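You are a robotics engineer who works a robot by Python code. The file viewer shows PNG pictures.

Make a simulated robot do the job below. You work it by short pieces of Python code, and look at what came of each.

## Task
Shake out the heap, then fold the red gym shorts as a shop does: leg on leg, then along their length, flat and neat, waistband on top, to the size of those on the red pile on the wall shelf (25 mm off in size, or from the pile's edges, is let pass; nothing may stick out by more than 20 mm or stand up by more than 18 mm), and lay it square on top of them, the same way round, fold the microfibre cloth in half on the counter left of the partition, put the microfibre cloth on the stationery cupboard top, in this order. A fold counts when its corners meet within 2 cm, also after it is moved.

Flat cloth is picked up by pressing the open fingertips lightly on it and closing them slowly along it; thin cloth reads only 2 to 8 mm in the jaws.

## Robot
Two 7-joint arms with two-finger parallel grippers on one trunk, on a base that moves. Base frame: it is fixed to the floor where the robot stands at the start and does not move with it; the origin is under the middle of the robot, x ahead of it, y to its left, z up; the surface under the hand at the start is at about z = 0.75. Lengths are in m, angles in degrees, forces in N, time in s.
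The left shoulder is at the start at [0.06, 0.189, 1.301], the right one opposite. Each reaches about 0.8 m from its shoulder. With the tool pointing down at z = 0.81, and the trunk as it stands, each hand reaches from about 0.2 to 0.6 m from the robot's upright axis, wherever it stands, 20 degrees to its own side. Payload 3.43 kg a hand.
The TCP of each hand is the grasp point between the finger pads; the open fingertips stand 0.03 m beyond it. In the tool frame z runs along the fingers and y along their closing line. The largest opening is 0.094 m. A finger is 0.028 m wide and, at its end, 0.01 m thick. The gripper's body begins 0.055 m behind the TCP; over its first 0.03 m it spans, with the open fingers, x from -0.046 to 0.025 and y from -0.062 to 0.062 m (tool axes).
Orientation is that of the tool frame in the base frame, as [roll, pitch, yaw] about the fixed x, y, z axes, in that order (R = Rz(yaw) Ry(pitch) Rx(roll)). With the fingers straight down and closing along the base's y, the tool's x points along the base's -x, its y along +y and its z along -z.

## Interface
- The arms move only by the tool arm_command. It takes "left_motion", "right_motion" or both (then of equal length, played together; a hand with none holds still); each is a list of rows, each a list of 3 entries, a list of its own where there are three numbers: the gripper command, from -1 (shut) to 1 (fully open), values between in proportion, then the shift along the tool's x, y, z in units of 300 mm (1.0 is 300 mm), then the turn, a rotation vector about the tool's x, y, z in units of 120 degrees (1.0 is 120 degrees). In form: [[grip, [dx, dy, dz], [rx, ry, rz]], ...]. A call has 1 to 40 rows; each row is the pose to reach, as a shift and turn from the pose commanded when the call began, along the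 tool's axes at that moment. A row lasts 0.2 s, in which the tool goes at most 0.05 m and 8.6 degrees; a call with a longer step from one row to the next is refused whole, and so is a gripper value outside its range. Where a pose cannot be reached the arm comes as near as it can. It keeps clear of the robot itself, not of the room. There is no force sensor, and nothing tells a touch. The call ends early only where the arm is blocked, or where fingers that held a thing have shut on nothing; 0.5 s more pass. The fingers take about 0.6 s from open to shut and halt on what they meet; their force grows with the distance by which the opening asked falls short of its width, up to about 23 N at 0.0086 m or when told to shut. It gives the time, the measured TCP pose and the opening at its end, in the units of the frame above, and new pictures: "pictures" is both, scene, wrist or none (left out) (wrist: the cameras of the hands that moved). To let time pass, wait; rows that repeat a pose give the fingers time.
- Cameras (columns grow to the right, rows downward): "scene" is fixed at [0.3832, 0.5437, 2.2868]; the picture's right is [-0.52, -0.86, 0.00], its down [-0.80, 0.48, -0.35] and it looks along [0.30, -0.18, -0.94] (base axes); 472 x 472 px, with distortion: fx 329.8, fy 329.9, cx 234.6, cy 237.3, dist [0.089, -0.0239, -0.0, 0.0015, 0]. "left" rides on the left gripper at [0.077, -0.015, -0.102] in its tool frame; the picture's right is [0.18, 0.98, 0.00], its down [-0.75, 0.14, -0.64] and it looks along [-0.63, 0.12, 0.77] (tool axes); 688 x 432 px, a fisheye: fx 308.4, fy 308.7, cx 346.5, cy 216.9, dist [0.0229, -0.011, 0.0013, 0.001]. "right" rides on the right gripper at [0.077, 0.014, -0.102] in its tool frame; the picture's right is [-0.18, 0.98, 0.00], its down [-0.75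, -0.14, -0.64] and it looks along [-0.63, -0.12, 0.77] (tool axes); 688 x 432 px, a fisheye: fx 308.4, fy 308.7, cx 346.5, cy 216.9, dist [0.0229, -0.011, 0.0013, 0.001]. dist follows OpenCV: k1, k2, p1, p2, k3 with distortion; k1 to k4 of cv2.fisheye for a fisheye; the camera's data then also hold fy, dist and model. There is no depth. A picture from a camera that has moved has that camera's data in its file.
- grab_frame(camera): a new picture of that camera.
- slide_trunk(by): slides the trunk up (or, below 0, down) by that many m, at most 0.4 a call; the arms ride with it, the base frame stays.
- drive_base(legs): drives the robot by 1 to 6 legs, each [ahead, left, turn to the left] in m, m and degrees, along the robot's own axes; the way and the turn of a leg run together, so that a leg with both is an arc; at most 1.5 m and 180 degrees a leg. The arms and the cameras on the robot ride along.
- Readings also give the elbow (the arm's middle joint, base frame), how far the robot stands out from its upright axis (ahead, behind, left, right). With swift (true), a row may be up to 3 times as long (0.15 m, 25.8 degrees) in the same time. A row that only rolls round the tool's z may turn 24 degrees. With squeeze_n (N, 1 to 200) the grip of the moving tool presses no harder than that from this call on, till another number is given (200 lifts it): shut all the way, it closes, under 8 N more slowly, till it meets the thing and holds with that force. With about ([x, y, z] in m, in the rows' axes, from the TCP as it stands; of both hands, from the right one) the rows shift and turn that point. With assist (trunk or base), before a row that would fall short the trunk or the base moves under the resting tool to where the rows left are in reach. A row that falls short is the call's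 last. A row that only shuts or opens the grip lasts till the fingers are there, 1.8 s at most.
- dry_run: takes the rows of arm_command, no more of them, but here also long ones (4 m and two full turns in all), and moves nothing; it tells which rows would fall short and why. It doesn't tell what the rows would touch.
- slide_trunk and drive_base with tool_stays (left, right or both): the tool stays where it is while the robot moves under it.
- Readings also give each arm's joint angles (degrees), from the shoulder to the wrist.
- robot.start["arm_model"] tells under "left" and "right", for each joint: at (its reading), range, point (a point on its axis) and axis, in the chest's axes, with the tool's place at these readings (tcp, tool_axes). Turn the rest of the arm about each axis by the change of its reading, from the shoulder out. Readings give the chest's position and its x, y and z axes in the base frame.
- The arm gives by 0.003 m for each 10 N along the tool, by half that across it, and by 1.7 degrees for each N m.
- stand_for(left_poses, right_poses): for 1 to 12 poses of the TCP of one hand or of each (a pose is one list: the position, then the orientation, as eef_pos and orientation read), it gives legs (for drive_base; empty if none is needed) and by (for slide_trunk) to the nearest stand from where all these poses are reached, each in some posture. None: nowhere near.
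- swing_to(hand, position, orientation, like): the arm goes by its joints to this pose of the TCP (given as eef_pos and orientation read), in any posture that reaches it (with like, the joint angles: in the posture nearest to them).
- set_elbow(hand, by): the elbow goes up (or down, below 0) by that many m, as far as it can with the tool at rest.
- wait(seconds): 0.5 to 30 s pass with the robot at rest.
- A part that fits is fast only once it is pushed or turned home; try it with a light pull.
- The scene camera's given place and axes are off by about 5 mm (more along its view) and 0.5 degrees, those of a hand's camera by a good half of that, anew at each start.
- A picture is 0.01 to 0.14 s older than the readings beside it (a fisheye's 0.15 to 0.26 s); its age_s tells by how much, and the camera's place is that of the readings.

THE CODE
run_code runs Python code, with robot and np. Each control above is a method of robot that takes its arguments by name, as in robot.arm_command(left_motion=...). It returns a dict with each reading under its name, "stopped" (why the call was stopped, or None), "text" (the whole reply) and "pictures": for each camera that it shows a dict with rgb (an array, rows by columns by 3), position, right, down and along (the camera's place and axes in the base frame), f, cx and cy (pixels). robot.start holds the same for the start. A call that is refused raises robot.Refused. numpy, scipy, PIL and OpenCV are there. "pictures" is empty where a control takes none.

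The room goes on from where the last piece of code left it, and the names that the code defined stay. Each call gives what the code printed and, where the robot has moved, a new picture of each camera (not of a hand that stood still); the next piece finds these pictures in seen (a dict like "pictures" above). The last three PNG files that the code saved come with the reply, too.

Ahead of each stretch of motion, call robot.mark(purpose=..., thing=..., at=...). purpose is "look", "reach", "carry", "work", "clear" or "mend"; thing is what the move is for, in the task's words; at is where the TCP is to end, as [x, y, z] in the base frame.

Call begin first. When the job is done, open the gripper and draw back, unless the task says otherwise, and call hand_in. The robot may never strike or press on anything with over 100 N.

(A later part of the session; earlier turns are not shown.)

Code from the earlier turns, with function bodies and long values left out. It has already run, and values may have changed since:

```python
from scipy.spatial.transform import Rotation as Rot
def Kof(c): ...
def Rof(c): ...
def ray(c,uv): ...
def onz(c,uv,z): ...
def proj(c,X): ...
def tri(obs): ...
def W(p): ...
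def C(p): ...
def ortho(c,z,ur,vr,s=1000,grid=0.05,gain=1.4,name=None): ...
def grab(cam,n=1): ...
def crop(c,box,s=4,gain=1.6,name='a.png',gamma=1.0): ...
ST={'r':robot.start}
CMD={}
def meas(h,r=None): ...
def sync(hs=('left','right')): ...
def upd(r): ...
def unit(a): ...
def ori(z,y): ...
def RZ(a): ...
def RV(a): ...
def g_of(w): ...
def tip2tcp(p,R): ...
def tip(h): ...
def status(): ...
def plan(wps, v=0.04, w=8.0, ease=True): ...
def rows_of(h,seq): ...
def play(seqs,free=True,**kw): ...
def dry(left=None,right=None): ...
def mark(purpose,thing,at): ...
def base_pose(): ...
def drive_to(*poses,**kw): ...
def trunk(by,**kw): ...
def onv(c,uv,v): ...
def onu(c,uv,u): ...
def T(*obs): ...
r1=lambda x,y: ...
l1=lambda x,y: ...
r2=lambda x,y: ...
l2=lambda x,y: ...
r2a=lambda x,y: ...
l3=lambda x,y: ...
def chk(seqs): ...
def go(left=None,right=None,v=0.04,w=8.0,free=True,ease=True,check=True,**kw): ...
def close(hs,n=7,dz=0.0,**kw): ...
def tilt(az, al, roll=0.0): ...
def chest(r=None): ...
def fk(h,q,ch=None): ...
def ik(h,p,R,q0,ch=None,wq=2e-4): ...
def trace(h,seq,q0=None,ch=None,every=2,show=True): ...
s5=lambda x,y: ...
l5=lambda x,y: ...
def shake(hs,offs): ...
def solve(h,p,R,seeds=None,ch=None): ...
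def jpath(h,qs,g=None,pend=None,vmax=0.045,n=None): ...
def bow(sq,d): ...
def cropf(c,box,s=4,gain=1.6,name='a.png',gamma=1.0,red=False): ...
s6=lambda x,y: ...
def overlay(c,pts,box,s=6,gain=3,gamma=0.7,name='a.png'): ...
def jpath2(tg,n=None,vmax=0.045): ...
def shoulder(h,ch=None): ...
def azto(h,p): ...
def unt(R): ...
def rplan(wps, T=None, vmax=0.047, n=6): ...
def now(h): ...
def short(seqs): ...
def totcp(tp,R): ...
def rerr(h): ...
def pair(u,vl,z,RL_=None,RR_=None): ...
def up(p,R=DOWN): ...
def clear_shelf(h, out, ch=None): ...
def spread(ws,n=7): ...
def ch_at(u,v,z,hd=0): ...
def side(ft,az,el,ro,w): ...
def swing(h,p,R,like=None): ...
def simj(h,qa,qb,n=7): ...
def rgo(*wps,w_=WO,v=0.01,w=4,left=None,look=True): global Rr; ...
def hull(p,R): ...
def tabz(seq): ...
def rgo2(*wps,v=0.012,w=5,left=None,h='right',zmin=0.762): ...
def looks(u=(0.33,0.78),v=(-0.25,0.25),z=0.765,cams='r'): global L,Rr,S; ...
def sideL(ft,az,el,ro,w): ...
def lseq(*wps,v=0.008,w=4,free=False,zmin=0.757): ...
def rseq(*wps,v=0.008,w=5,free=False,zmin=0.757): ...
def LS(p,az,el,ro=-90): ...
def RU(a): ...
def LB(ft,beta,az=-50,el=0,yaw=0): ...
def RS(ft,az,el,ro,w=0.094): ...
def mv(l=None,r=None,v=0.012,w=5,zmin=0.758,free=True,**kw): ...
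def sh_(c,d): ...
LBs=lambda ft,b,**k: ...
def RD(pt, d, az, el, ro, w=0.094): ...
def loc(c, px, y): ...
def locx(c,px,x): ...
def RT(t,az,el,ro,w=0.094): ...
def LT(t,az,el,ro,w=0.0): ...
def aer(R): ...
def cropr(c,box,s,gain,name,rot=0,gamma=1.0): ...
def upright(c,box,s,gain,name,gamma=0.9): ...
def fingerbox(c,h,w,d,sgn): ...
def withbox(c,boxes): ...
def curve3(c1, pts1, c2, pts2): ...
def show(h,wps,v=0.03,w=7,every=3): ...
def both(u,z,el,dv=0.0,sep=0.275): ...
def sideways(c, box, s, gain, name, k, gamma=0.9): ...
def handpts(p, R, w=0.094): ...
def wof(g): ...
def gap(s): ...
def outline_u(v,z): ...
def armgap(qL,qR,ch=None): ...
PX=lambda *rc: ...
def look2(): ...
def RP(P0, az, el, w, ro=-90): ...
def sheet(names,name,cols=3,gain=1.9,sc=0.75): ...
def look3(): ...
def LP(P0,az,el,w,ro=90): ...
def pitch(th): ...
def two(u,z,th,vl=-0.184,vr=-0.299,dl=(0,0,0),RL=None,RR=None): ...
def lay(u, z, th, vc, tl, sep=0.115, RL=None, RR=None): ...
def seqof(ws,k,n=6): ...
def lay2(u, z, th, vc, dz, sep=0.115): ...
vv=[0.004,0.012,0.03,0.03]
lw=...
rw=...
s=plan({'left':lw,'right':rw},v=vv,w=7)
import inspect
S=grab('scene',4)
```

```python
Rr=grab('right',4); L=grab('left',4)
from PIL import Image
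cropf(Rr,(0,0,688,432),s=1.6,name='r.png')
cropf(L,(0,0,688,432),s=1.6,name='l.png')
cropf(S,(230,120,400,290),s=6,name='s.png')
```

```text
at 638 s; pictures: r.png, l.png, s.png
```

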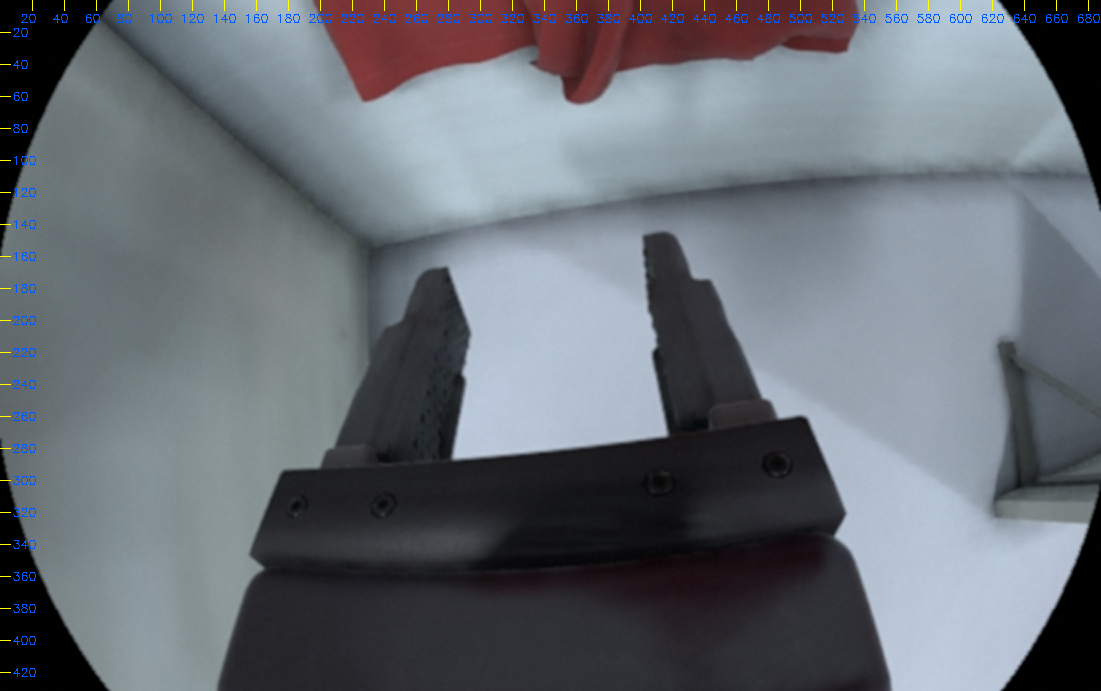

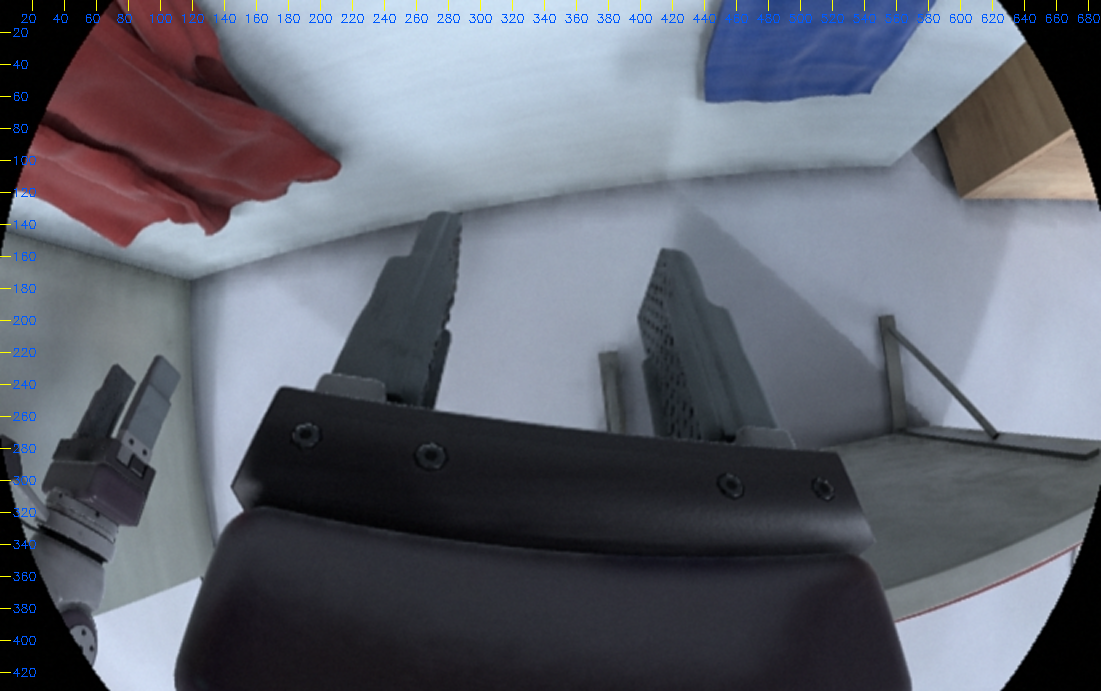

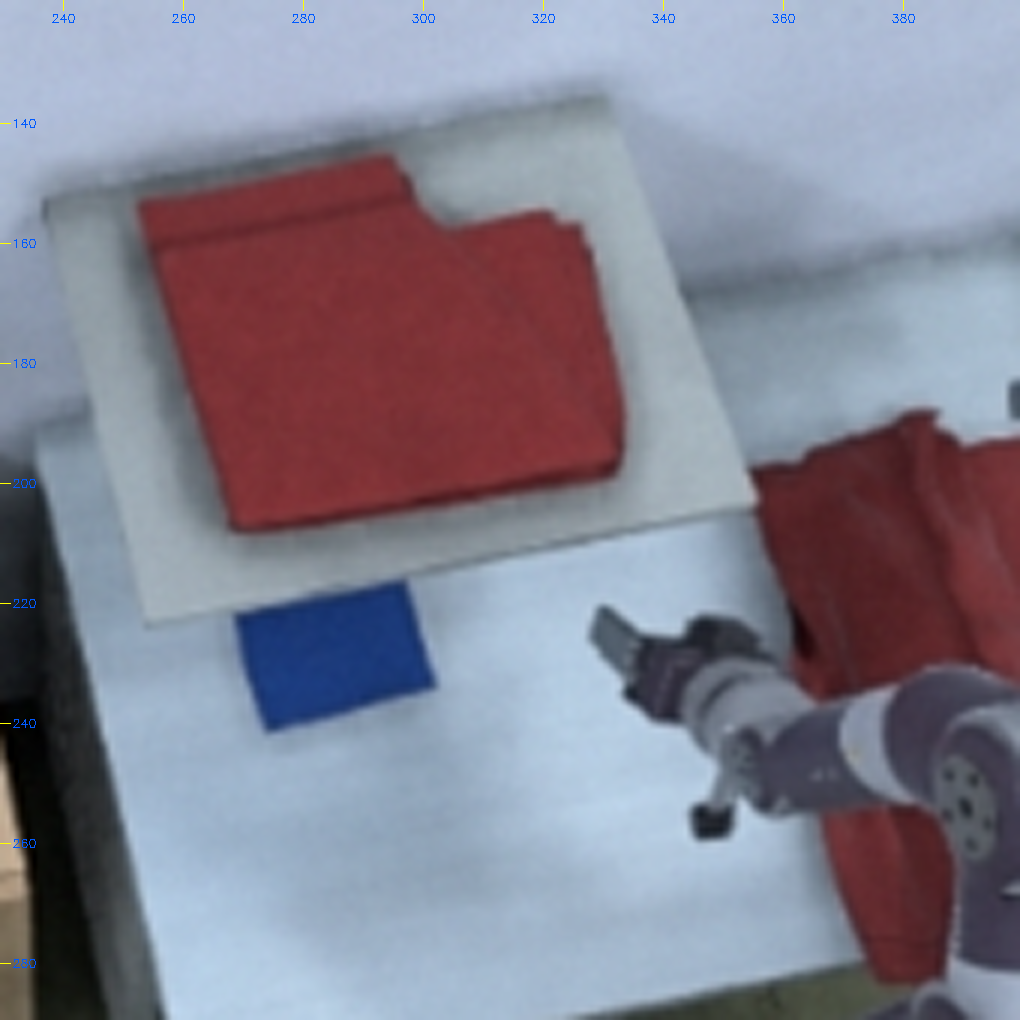

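```python
Rr=grab('right',8); L=grab('left',8)
cropf(Rr,(290,0,430,80),s=8,gain=2,name='r.png')
cropf(L,(0,0,240,180),s=5,gain=2,name='l.png')
s=show('right',[RT((0.835,-0.283,0.875),0,72,0,0.05)],v=0.02,w=4,every=1)
print(ST['r']['text'][:1500])
```

```text
right rows 5 short []
0 [  0.  26.  18. 101.   3.   2.  -2.] err 0.000 0.0 elb [ 0.48 -0.28  1.3 ] wr [ 0.66 -0.28  1.1 ]
1 [ 0. 31. 15. 94.  1. 10. -1.] err 0.000 0.0 elb [ 0.49 -0.28  1.29] wr [ 0.69 -0.28  1.1 ]
2 [ 0. 37. 12. 87.  0. 20. -1.] err 0.000 0.0 elb [ 0.51 -0.28  1.27] wr [ 0.72 -0.28  1.1 ]
3 [ 0. 43.  9. 79.  0. 29. -1.] err 0.000 0.0 elb [ 0.53 -0.28  1.25] wr [ 0.75 -0.28  1.1 ]
4 [ 0. 46.  8. 76.  0. 32. -1.] err 0.000 0.0 elb [ 0.53 -0.28  1.25] wr [ 0.76 -0.28  1.1 ]
shelf 0.326
time_s: 638.1
left_eef_pos: [0.6314, -0.1225, 0.9512]
left_orientation: [161.1, 41.6, 132.8]
left_grip_width: 0.0597
left_joint angles: [0.0, 1.6, 28.1, 134.9, -0.4, -29.6, -19.9]
left_elbow: [0.3939, -0.037, 1.3492]
right_eef_pos: [0.63, -0.5217, 0.9341]
right_orientation: [179.9, 35.0, 160.1]
right_grip_width: 0.06
right_joint angles: [-0.1, 22.3, 22.1, 100.8, 19.3, -0.3, -19.0]
right_elbow: [0.3451, -0.421, 1.305]
trunk travel left (down, up): [-0.641, 0.349]
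robot x, y, heading: [0.167, -0.1579, -19.3]
stands out: [0.59, 0.26, 0.26, 0.25]
chest position: [0.169, -0.1575, 1.0688]
chest axes: [[0.9421, -0.3353, -0.002], [0.3353, 0.9421, -0.0001], [0.002, -0.0005, 1.0]]
at 638 s; pictures: scene, r.png, l.png
```

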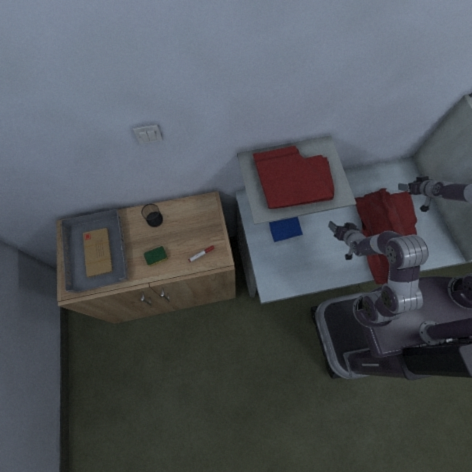

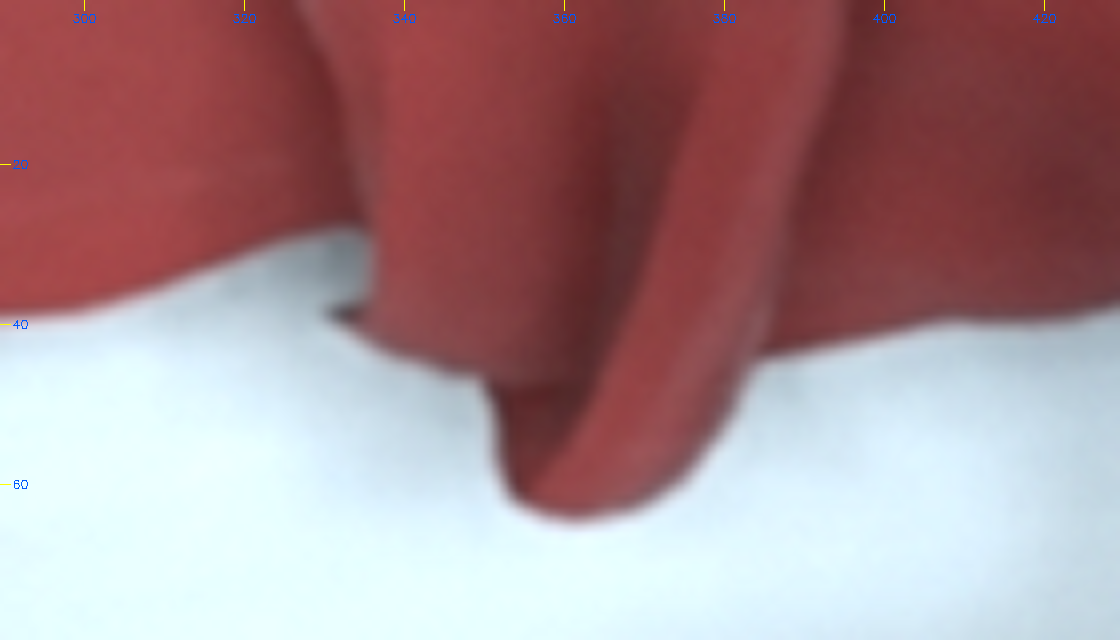

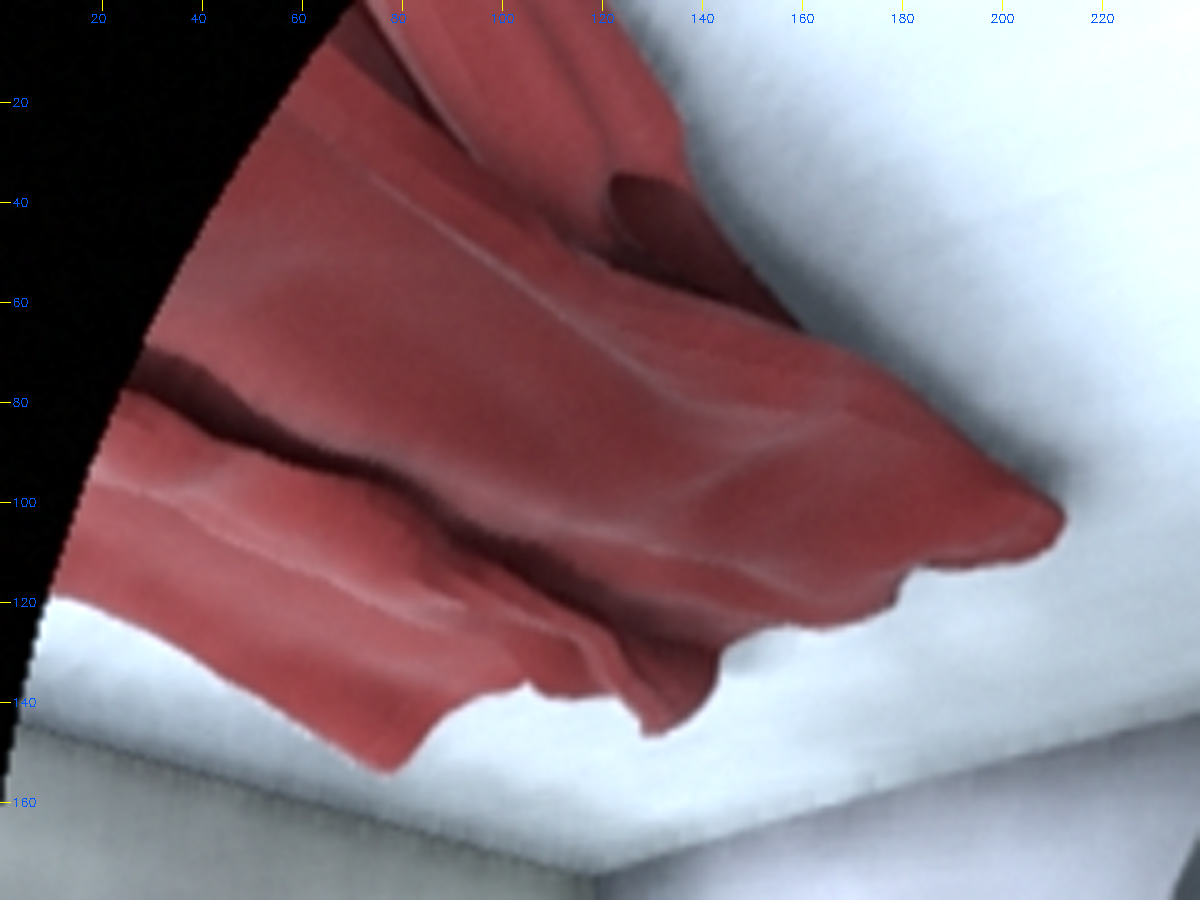

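```python
mark('mend','red gym shorts',(0.826,-0.283,0.90))
r=mv(r=[RT((0.835,-0.283,0.875),0,72,0,0.05)],v=0.02,w=4)
Rr=grab('right',8)
cropf(Rr,(0,0,688,432),s=2,gain=1.8,name='r.png')
cropf(Rr,(250,0,480,160),s=5,gain=2,name='r2.png')
```

```text
w 0.0597 0.0513 qL [0.0, 1.5, 28.1, 135.0, -0.4, -29.7, -19.9] qR [0.2, 48.4, 1.4, 80.8, 0.3, 31.3, -0.5] tabz 0.947
at 640 s; pictures: scene, right, r.png, r2.png
```

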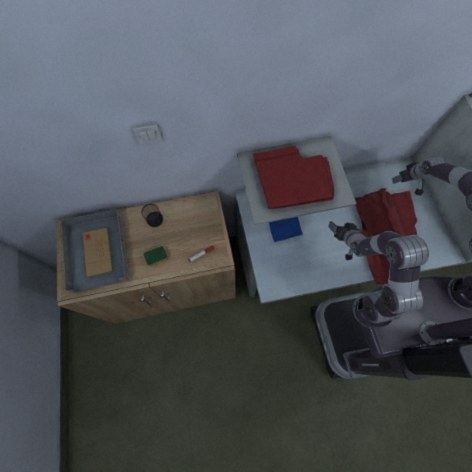

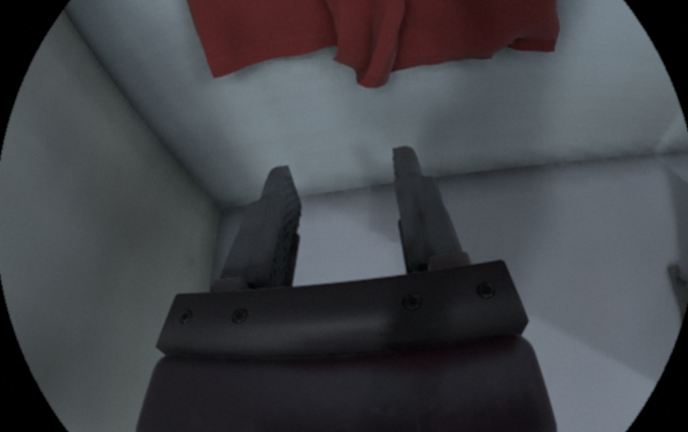

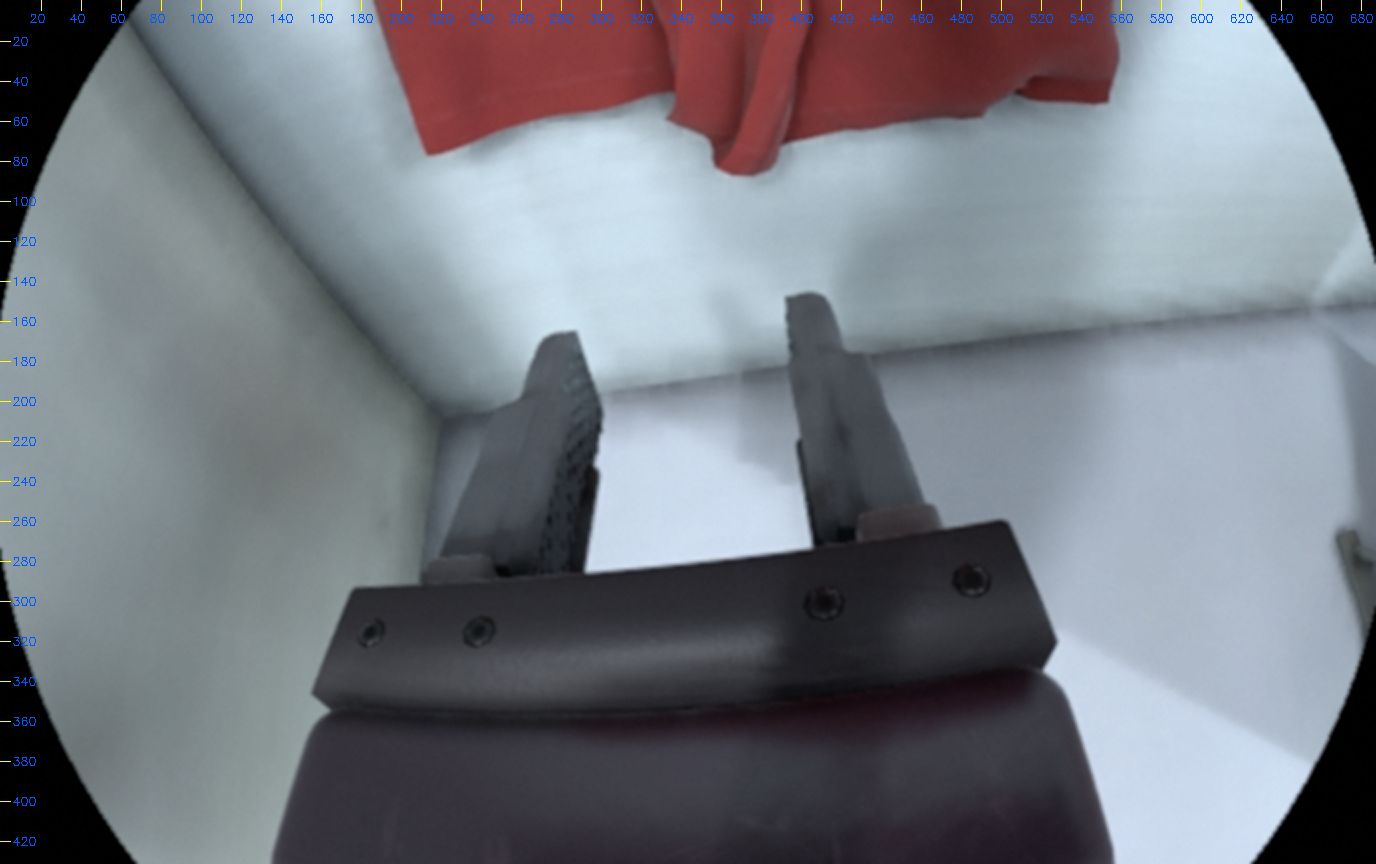

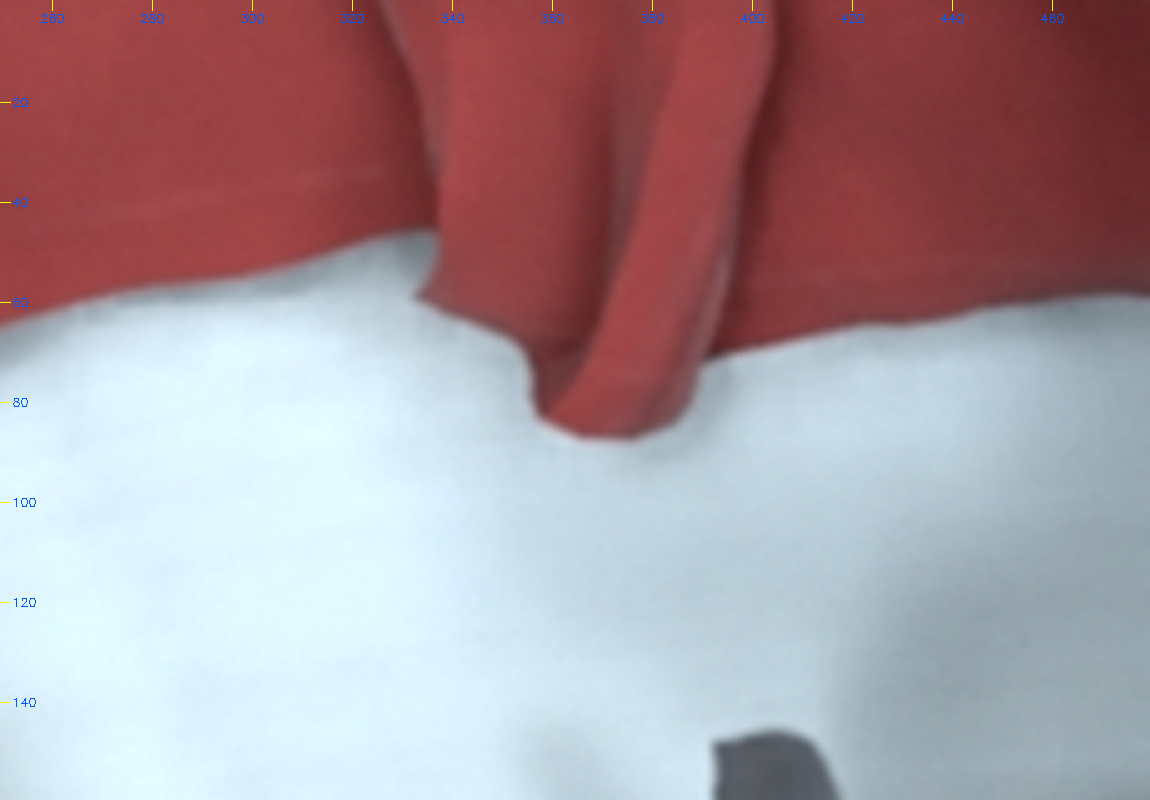

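```python
def camat(c,eef,ori,h='right'):
    R=Rot.from_euler('xyz',ori,degrees=True).as_matrix()
    R1=Rot.from_euler('xyz',ST['r'][h+'_orientation'],degrees=True).as_matrix(); p1=np.array(ST['r'][h+'_eef_pos'])
    d=dict(c); M=R@R1.T
    d['position']=np.array(eef)+M@(np.array(c['position'])-p1)
    for k in ('right','down','along'): d[k]=M@np.array(c[k])
    return d
R0=camat(Rr,[0.63,-0.5217,0.9341],[179.9,35.0,160.1])
print(C(R0['position']),C(Rr['position']))
for n,a,b in [('corner',(331,38.5),(333,59)),('loop',(361,64),(371,87)),('lowcorner',(228,63),(213,77)),('inner',(529,32),(553,51))]:
    print(n,T((R0,a),(Rr,b)))
print('loop L',T((L,(130,146)),(Rr,(368,86))))
print('corner L',T((L,(107,139)),(Rr,(333,59))))
print('low L',T((L,(78,154)),(Rr,(213,77))))
print('inner L',T((L,(212,104)),(Rr,(553,51))))
```

```text
[ 0.6463 -0.2666  0.9728] [ 0.7198 -0.2694  0.977 ]
corner (array([ 0.8381, -0.2875,  0.7557]), [0.0004, 0.0004])
loop (array([ 0.8559, -0.2641,  0.7778]), [0.0012, 0.0012])
lowcorner (array([ 0.8155, -0.3741,  0.778 ]), [0.0005, 0.0005])
inner (array([ 0.84  , -0.1034,  0.7685]), [0.001, 0.001])
loop L (array([ 0.8569, -0.2643,  0.7768]), [0.0014, 0.0014])
corner L (array([ 0.8285, -0.2878,  0.7688]), [0.0026, 0.0026])
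low L (array([ 0.8231, -0.3767,  0.7708]), [0.0044, 0.0044])
inner L (array([ 0.8466, -0.0957,  0.7582]), [0.001, 0.001])
at 640 s; pictures: none, as the robot has not moved
```

```python
mark('mend','red gym shorts',(0.826,-0.283,0.83))
r=trunk(-0.07)
status()
Rr=grab('right',8)
cropf(Rr,(0,0,688,432),s=2,gain=1.8,name='r.png')
cropf(Rr,(250,0,480,200),s=5,gain=2,name='r2.png')
```

```text
t 641.0 stopped None base [ 0.2101 -0.0931] 0.2 chest z 0.9986
  left tcp [0.6354 0.0947 0.8818] tip [0.6566 0.0946 0.8606] z [ 0.71 -0.   -0.71] y [0.25 0.94 0.24] w 0.0597 err [0. 0. 0.] 
      q [-0.1, 1.8, 27.6, 135.2, -0.3, -29.7, -20.0] elb [0.383 0.096 1.279]
  right tcp [ 0.8247 -0.2829  0.8348] tip [ 0.834  -0.2829  0.8063] z [ 0.31  0.   -0.95] y [-0.  1.  0.] w 0.0513 err [0. 0. 0.] 
      q [0.1, 48.1, 1.9, 80.6, 0.2, 31.3, -0.4] elb [ 0.531 -0.282  1.181]
at 641 s; pictures: scene, right, left, r.png, r2.png
```

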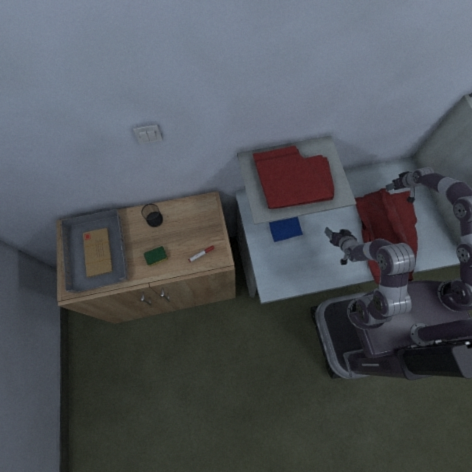

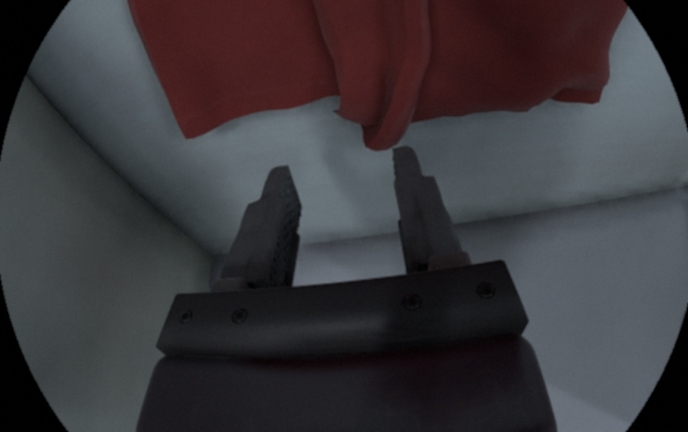

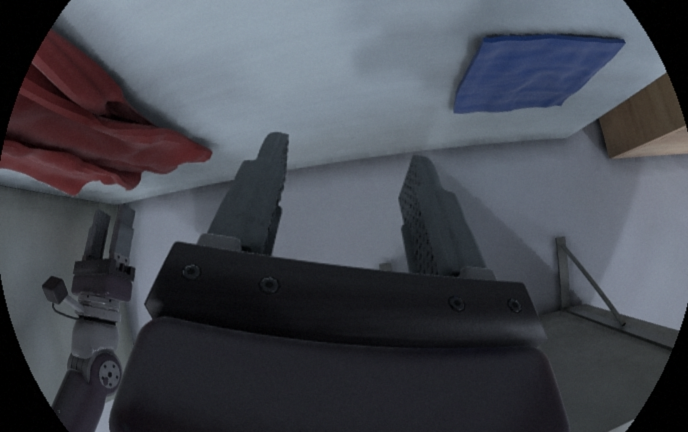

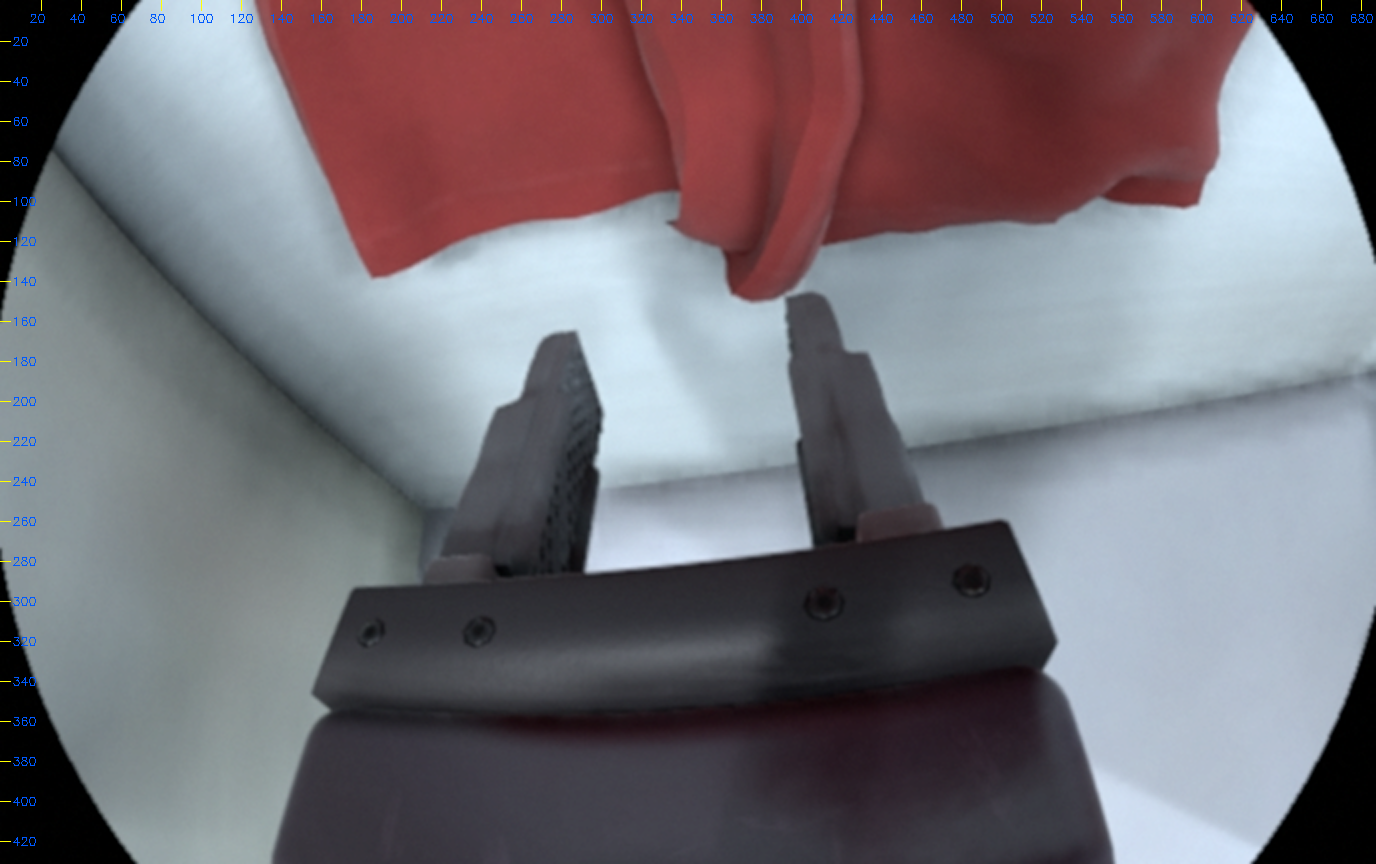

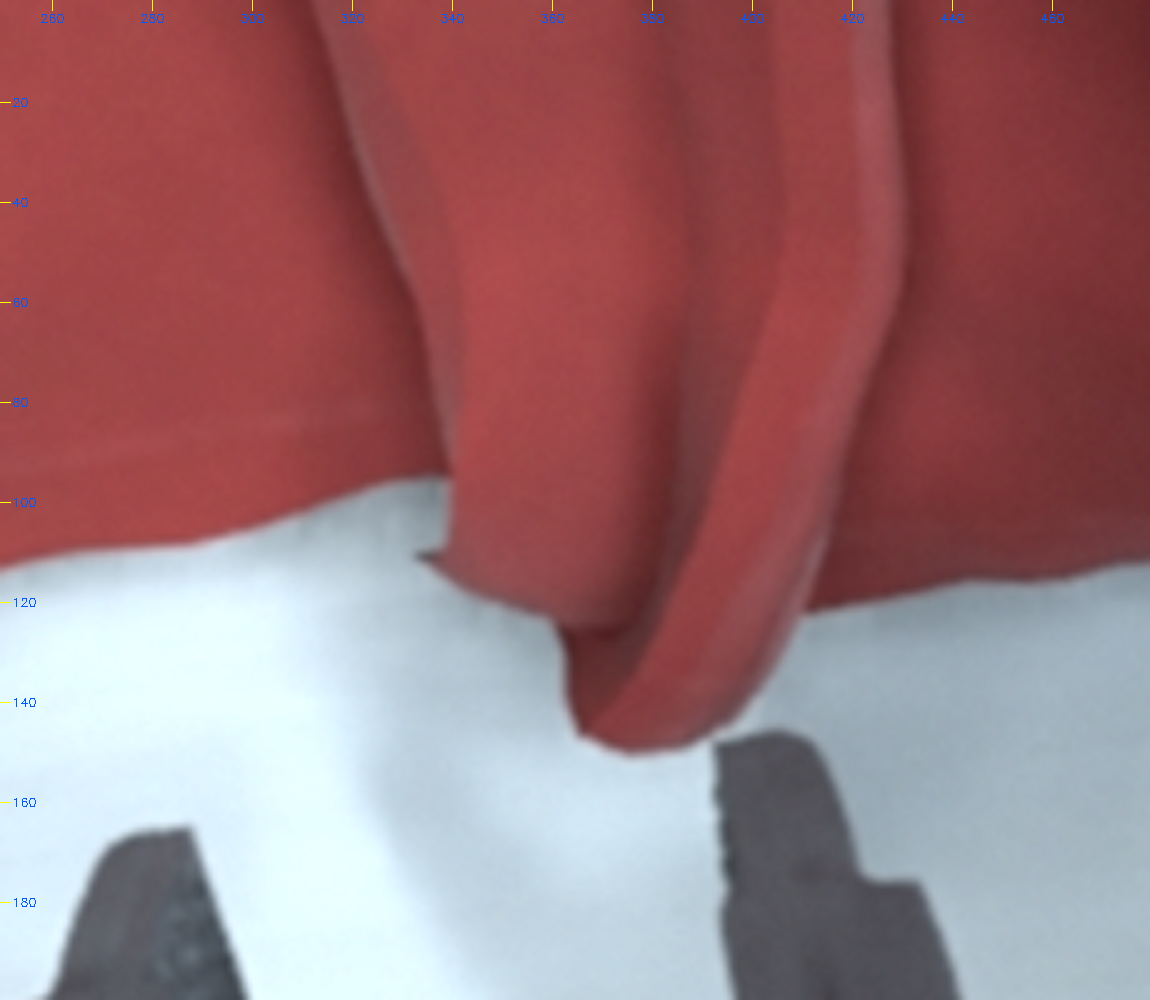

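```python
R1=dict(Rr); R1['position']=np.array(Rr['position'])+np.array([0,0,0.0695])
L=grab('left',8)
for n,a,b,c in [('corner',(331,38.5),(333,59),(333,111)),('loop',(361,64),(371,87),(378,150)),('lowcorner',(228,63),(213,77),(186,138)),('inner',(529,32),(553,51),(598,102)),('humpend',(352,47),(358,70),(364,124))]:
    print(n,T((R0,a),(R1,b),(Rr,c)))
for z in (0.755,0.765,0.775):
    print(z,[onz(Rr,p,z).round(3) for p in [(340,95),(340,105),(382,100),(386,60),(405,50),(430,50),(335,60),(312,0)]])
cropf(L,(0,80,240,240),s=5,gain=2,name='l.png')
ortho(Rr,0.76,(0.70,0.9),(-0.42,-0.08),s=3500,gain=1.8,name='o.png')
```

```text
corner (array([ 0.8382, -0.2876,  0.7549]), [0.0007, 0.0007, 0.0014])
loop (array([ 0.8574, -0.2642,  0.7757]), [0.0012, 0.0023, 0.0013])
lowcorner (array([ 0.8164, -0.3747,  0.7758]), [0.0007, 0.0004, 0.001])
inner (array([ 0.8422, -0.1007,  0.7652]), [0.0013, 0.0005, 0.0008])
humpend (array([ 0.8512, -0.2704,  0.7573]), [0.0007, 0.001, 0.0014])
0.755 [array([[ 0.685, -0.542,  0.755]]), array([[ 0.691, -0.546,  0.755]]), array([[ 0.701, -0.522,  0.755]]), array([[ 0.677, -0.508,  0.755]]), array([[ 0.676, -0.496,  0.755]]), array([[ 0.682, -0.484,  0.755]]), array([[ 0.663, -0.532,  0.755]]), array([[ 0.627, -0.523,  0.755]])]
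0.765 [array([[ 0.678, -0.539,  0.765]]), array([[ 0.684, -0.542,  0.765]]), array([[ 0.694, -0.52 ,  0.765]]), array([[ 0.671, -0.507,  0.765]]), array([[ 0.67 , -0.496,  0.765]]), array([[ 0.676, -0.484,  0.765]]), array([[ 0.658, -0.529,  0.765]]), array([[ 0.624, -0.522,  0.765]])]
0.775 [array([[ 0.672, -0.535,  0.775]]), array([[ 0.678, -0.539,  0.775]]), array([[ 0.686, -0.518,  0.775]]), array([[ 0.665, -0.506,  0.775]]), array([[ 0.664, -0.496,  0.775]]), array([[ 0.67 , -0.485,  0.775]]), array([[ 0.653, -0.527,  0.775]]), array([[ 0.622, -0.52 ,  0.775]])]
at 641 s; pictures: l.png, o.png
```

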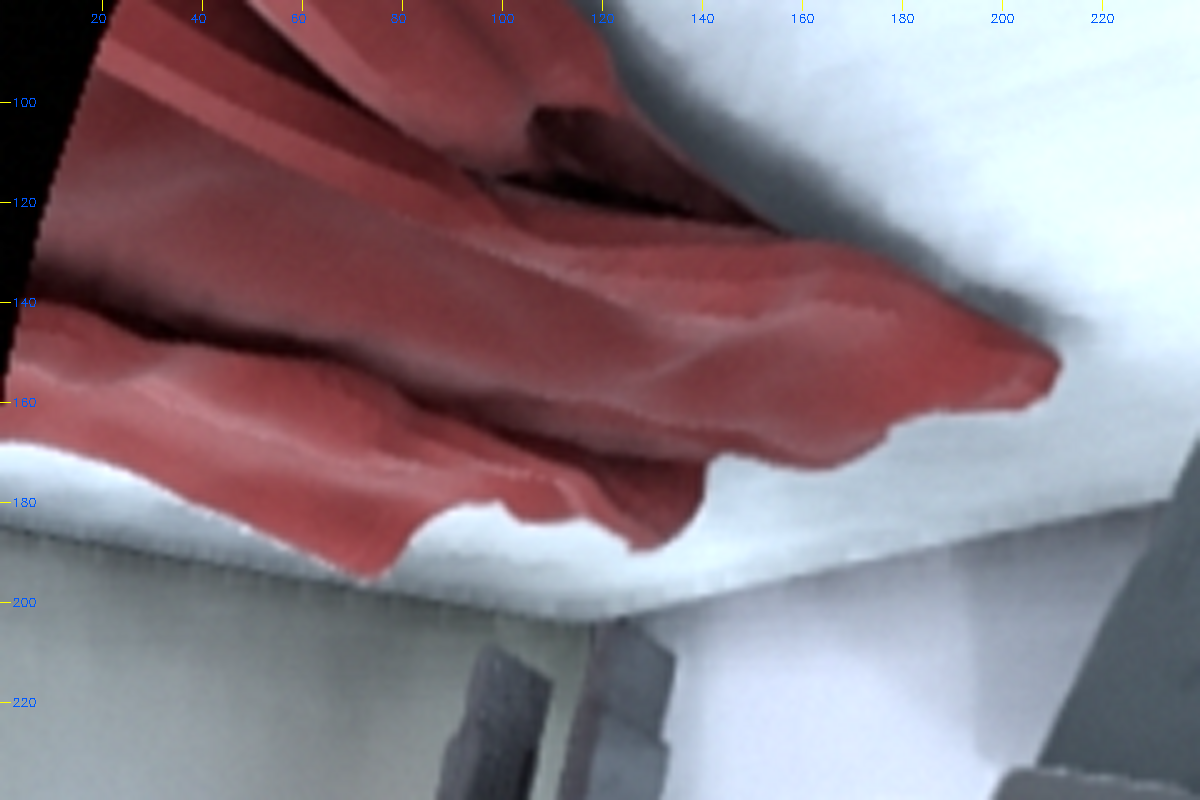

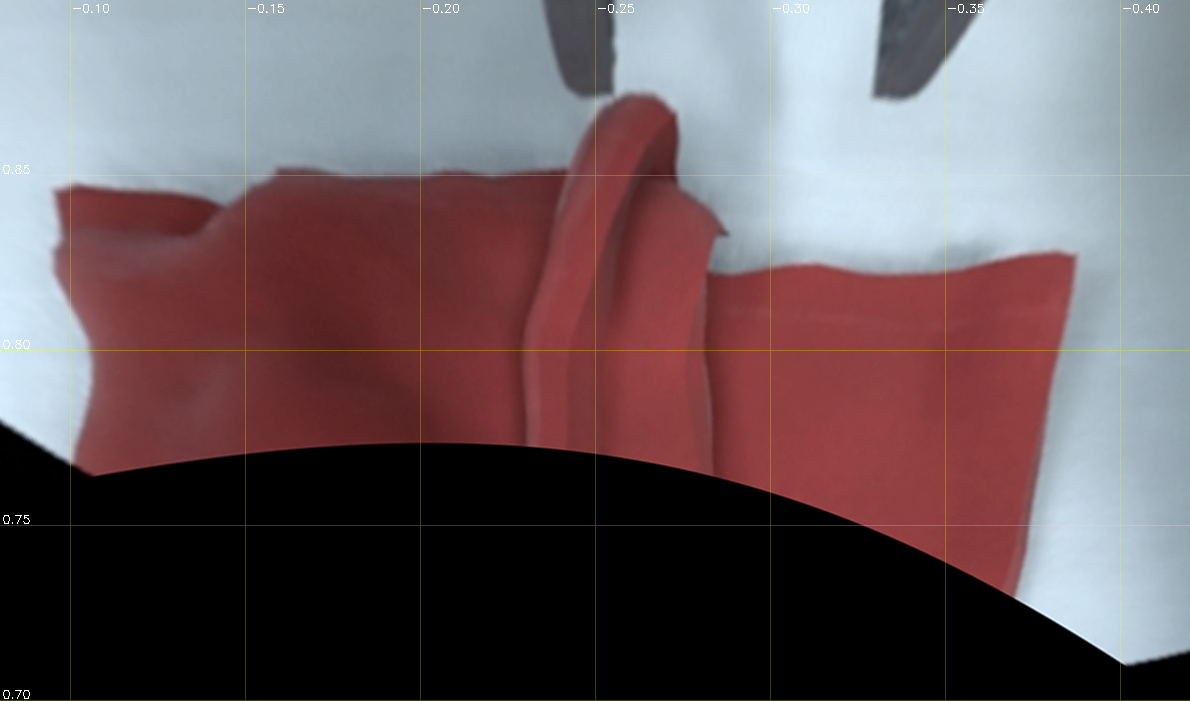

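```python
mark('mend','red gym shorts',(0.822,-0.281,0.786))
r=mv(r=[RT((0.831,-0.281,0.775),0,74,0,0.036),RT((0.831,-0.281,0.757),0,74,0,0.036)],v=[0.012,0.008],w=4,zmin=0.745,free=False)
a=grab('right',4); cropf(a,(220,40,480,240),s=4,gain=2,name='r1.png')
r=close(['right'],n=5); print(r['right_grip_width'],ST['err'])
Rr=grab('right',6); cropf(Rr,(220,40,480,240),s=4,gain=2,name='r2.png')
```

```text
w 0.0597 0.0361 qL [-0.1, 1.8, 27.6, 135.2, -0.3, -29.8, -20.0] qR [-0.1, 53.5, 3.6, 77.9, -0.2, 28.8, 0.1] tabz 0.832
0.0023 {'right': array([ 0.0003, -0.0002, -0.0002])}
at 645 s; pictures: scene, right, r1.png, r2.png
```

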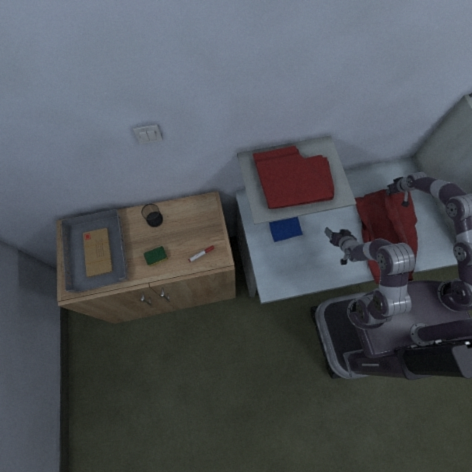

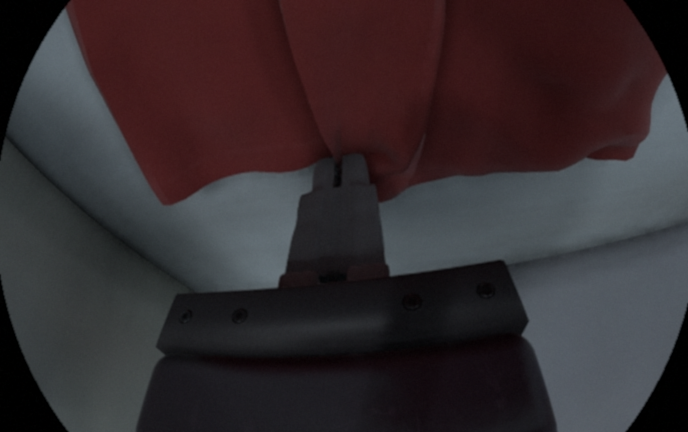

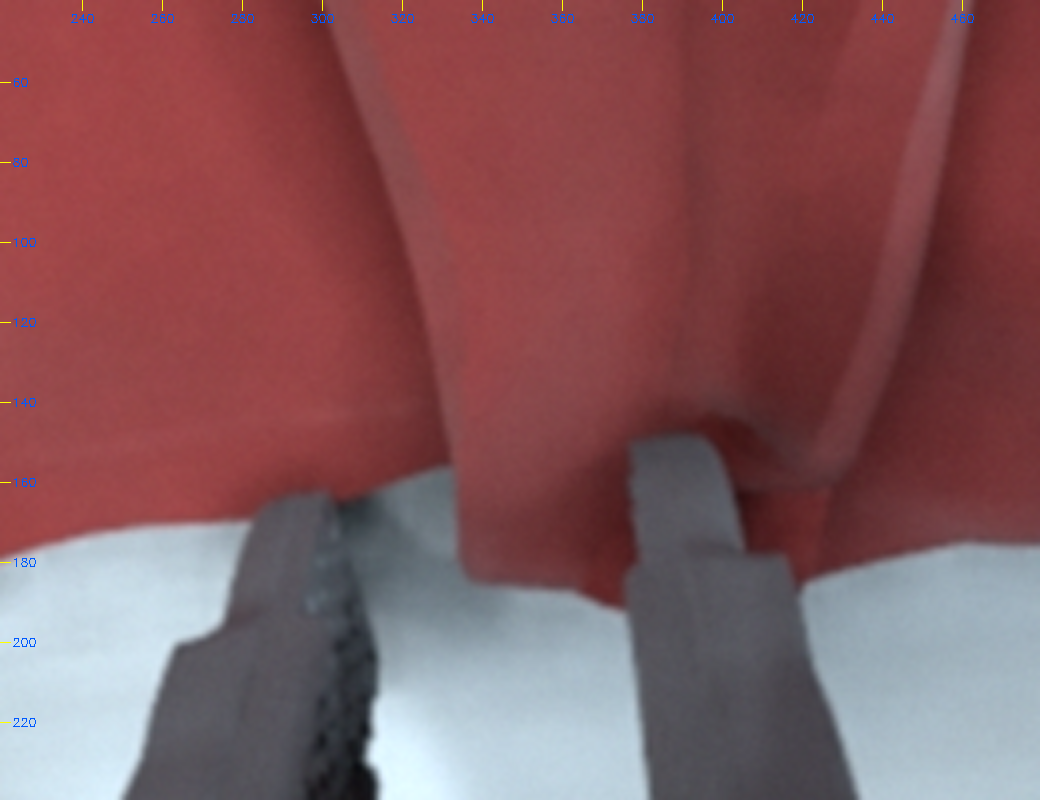

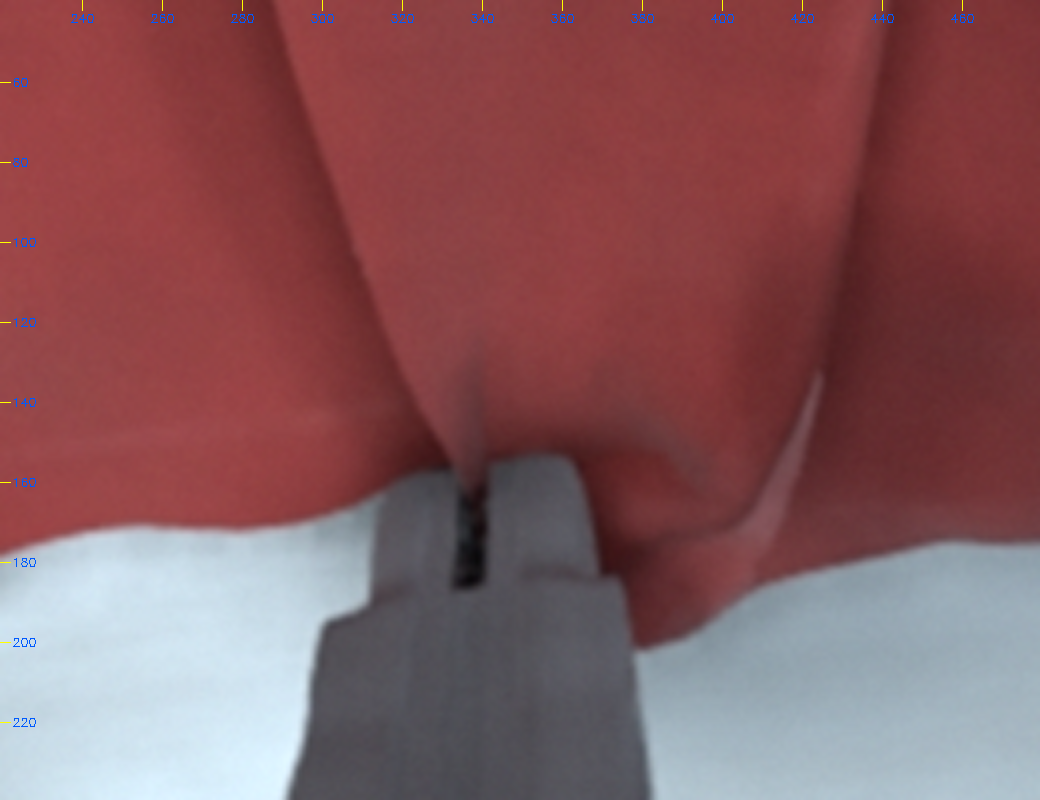

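```python
mark('mend','red gym shorts',(0.812,-0.35,0.815))
r=mv(r=[RT((0.831,-0.29,0.78),0,74,0,0),RT((0.824,-0.35,0.79),-2,74,0,0)],v=0.012,w=4,zmin=0.745)
Rr=grab('right',6); cropf(Rr,(0,0,688,432),s=2,gain=2,name='r.png')
L=grab('left',6); cropf(L,(0,20,260,260),s=4,gain=2,name='l.png')
S=grab('scene',8); ortho(S,0.76,(0.33,0.95),(-0.5,0.1),s=1600,gain=2,name='o.png')
```

```text
w 0.0597 0.0023 qL [-0.1, 1.9, 27.6, 135.2, -0.3, -29.8, -20.0] qR [7.8, 49.5, 3.1, 79.1, 3.2, 32.5, -8.3] tabz 0.837
at 647 s; pictures: scene, right, r.png, l.png, o.png
```

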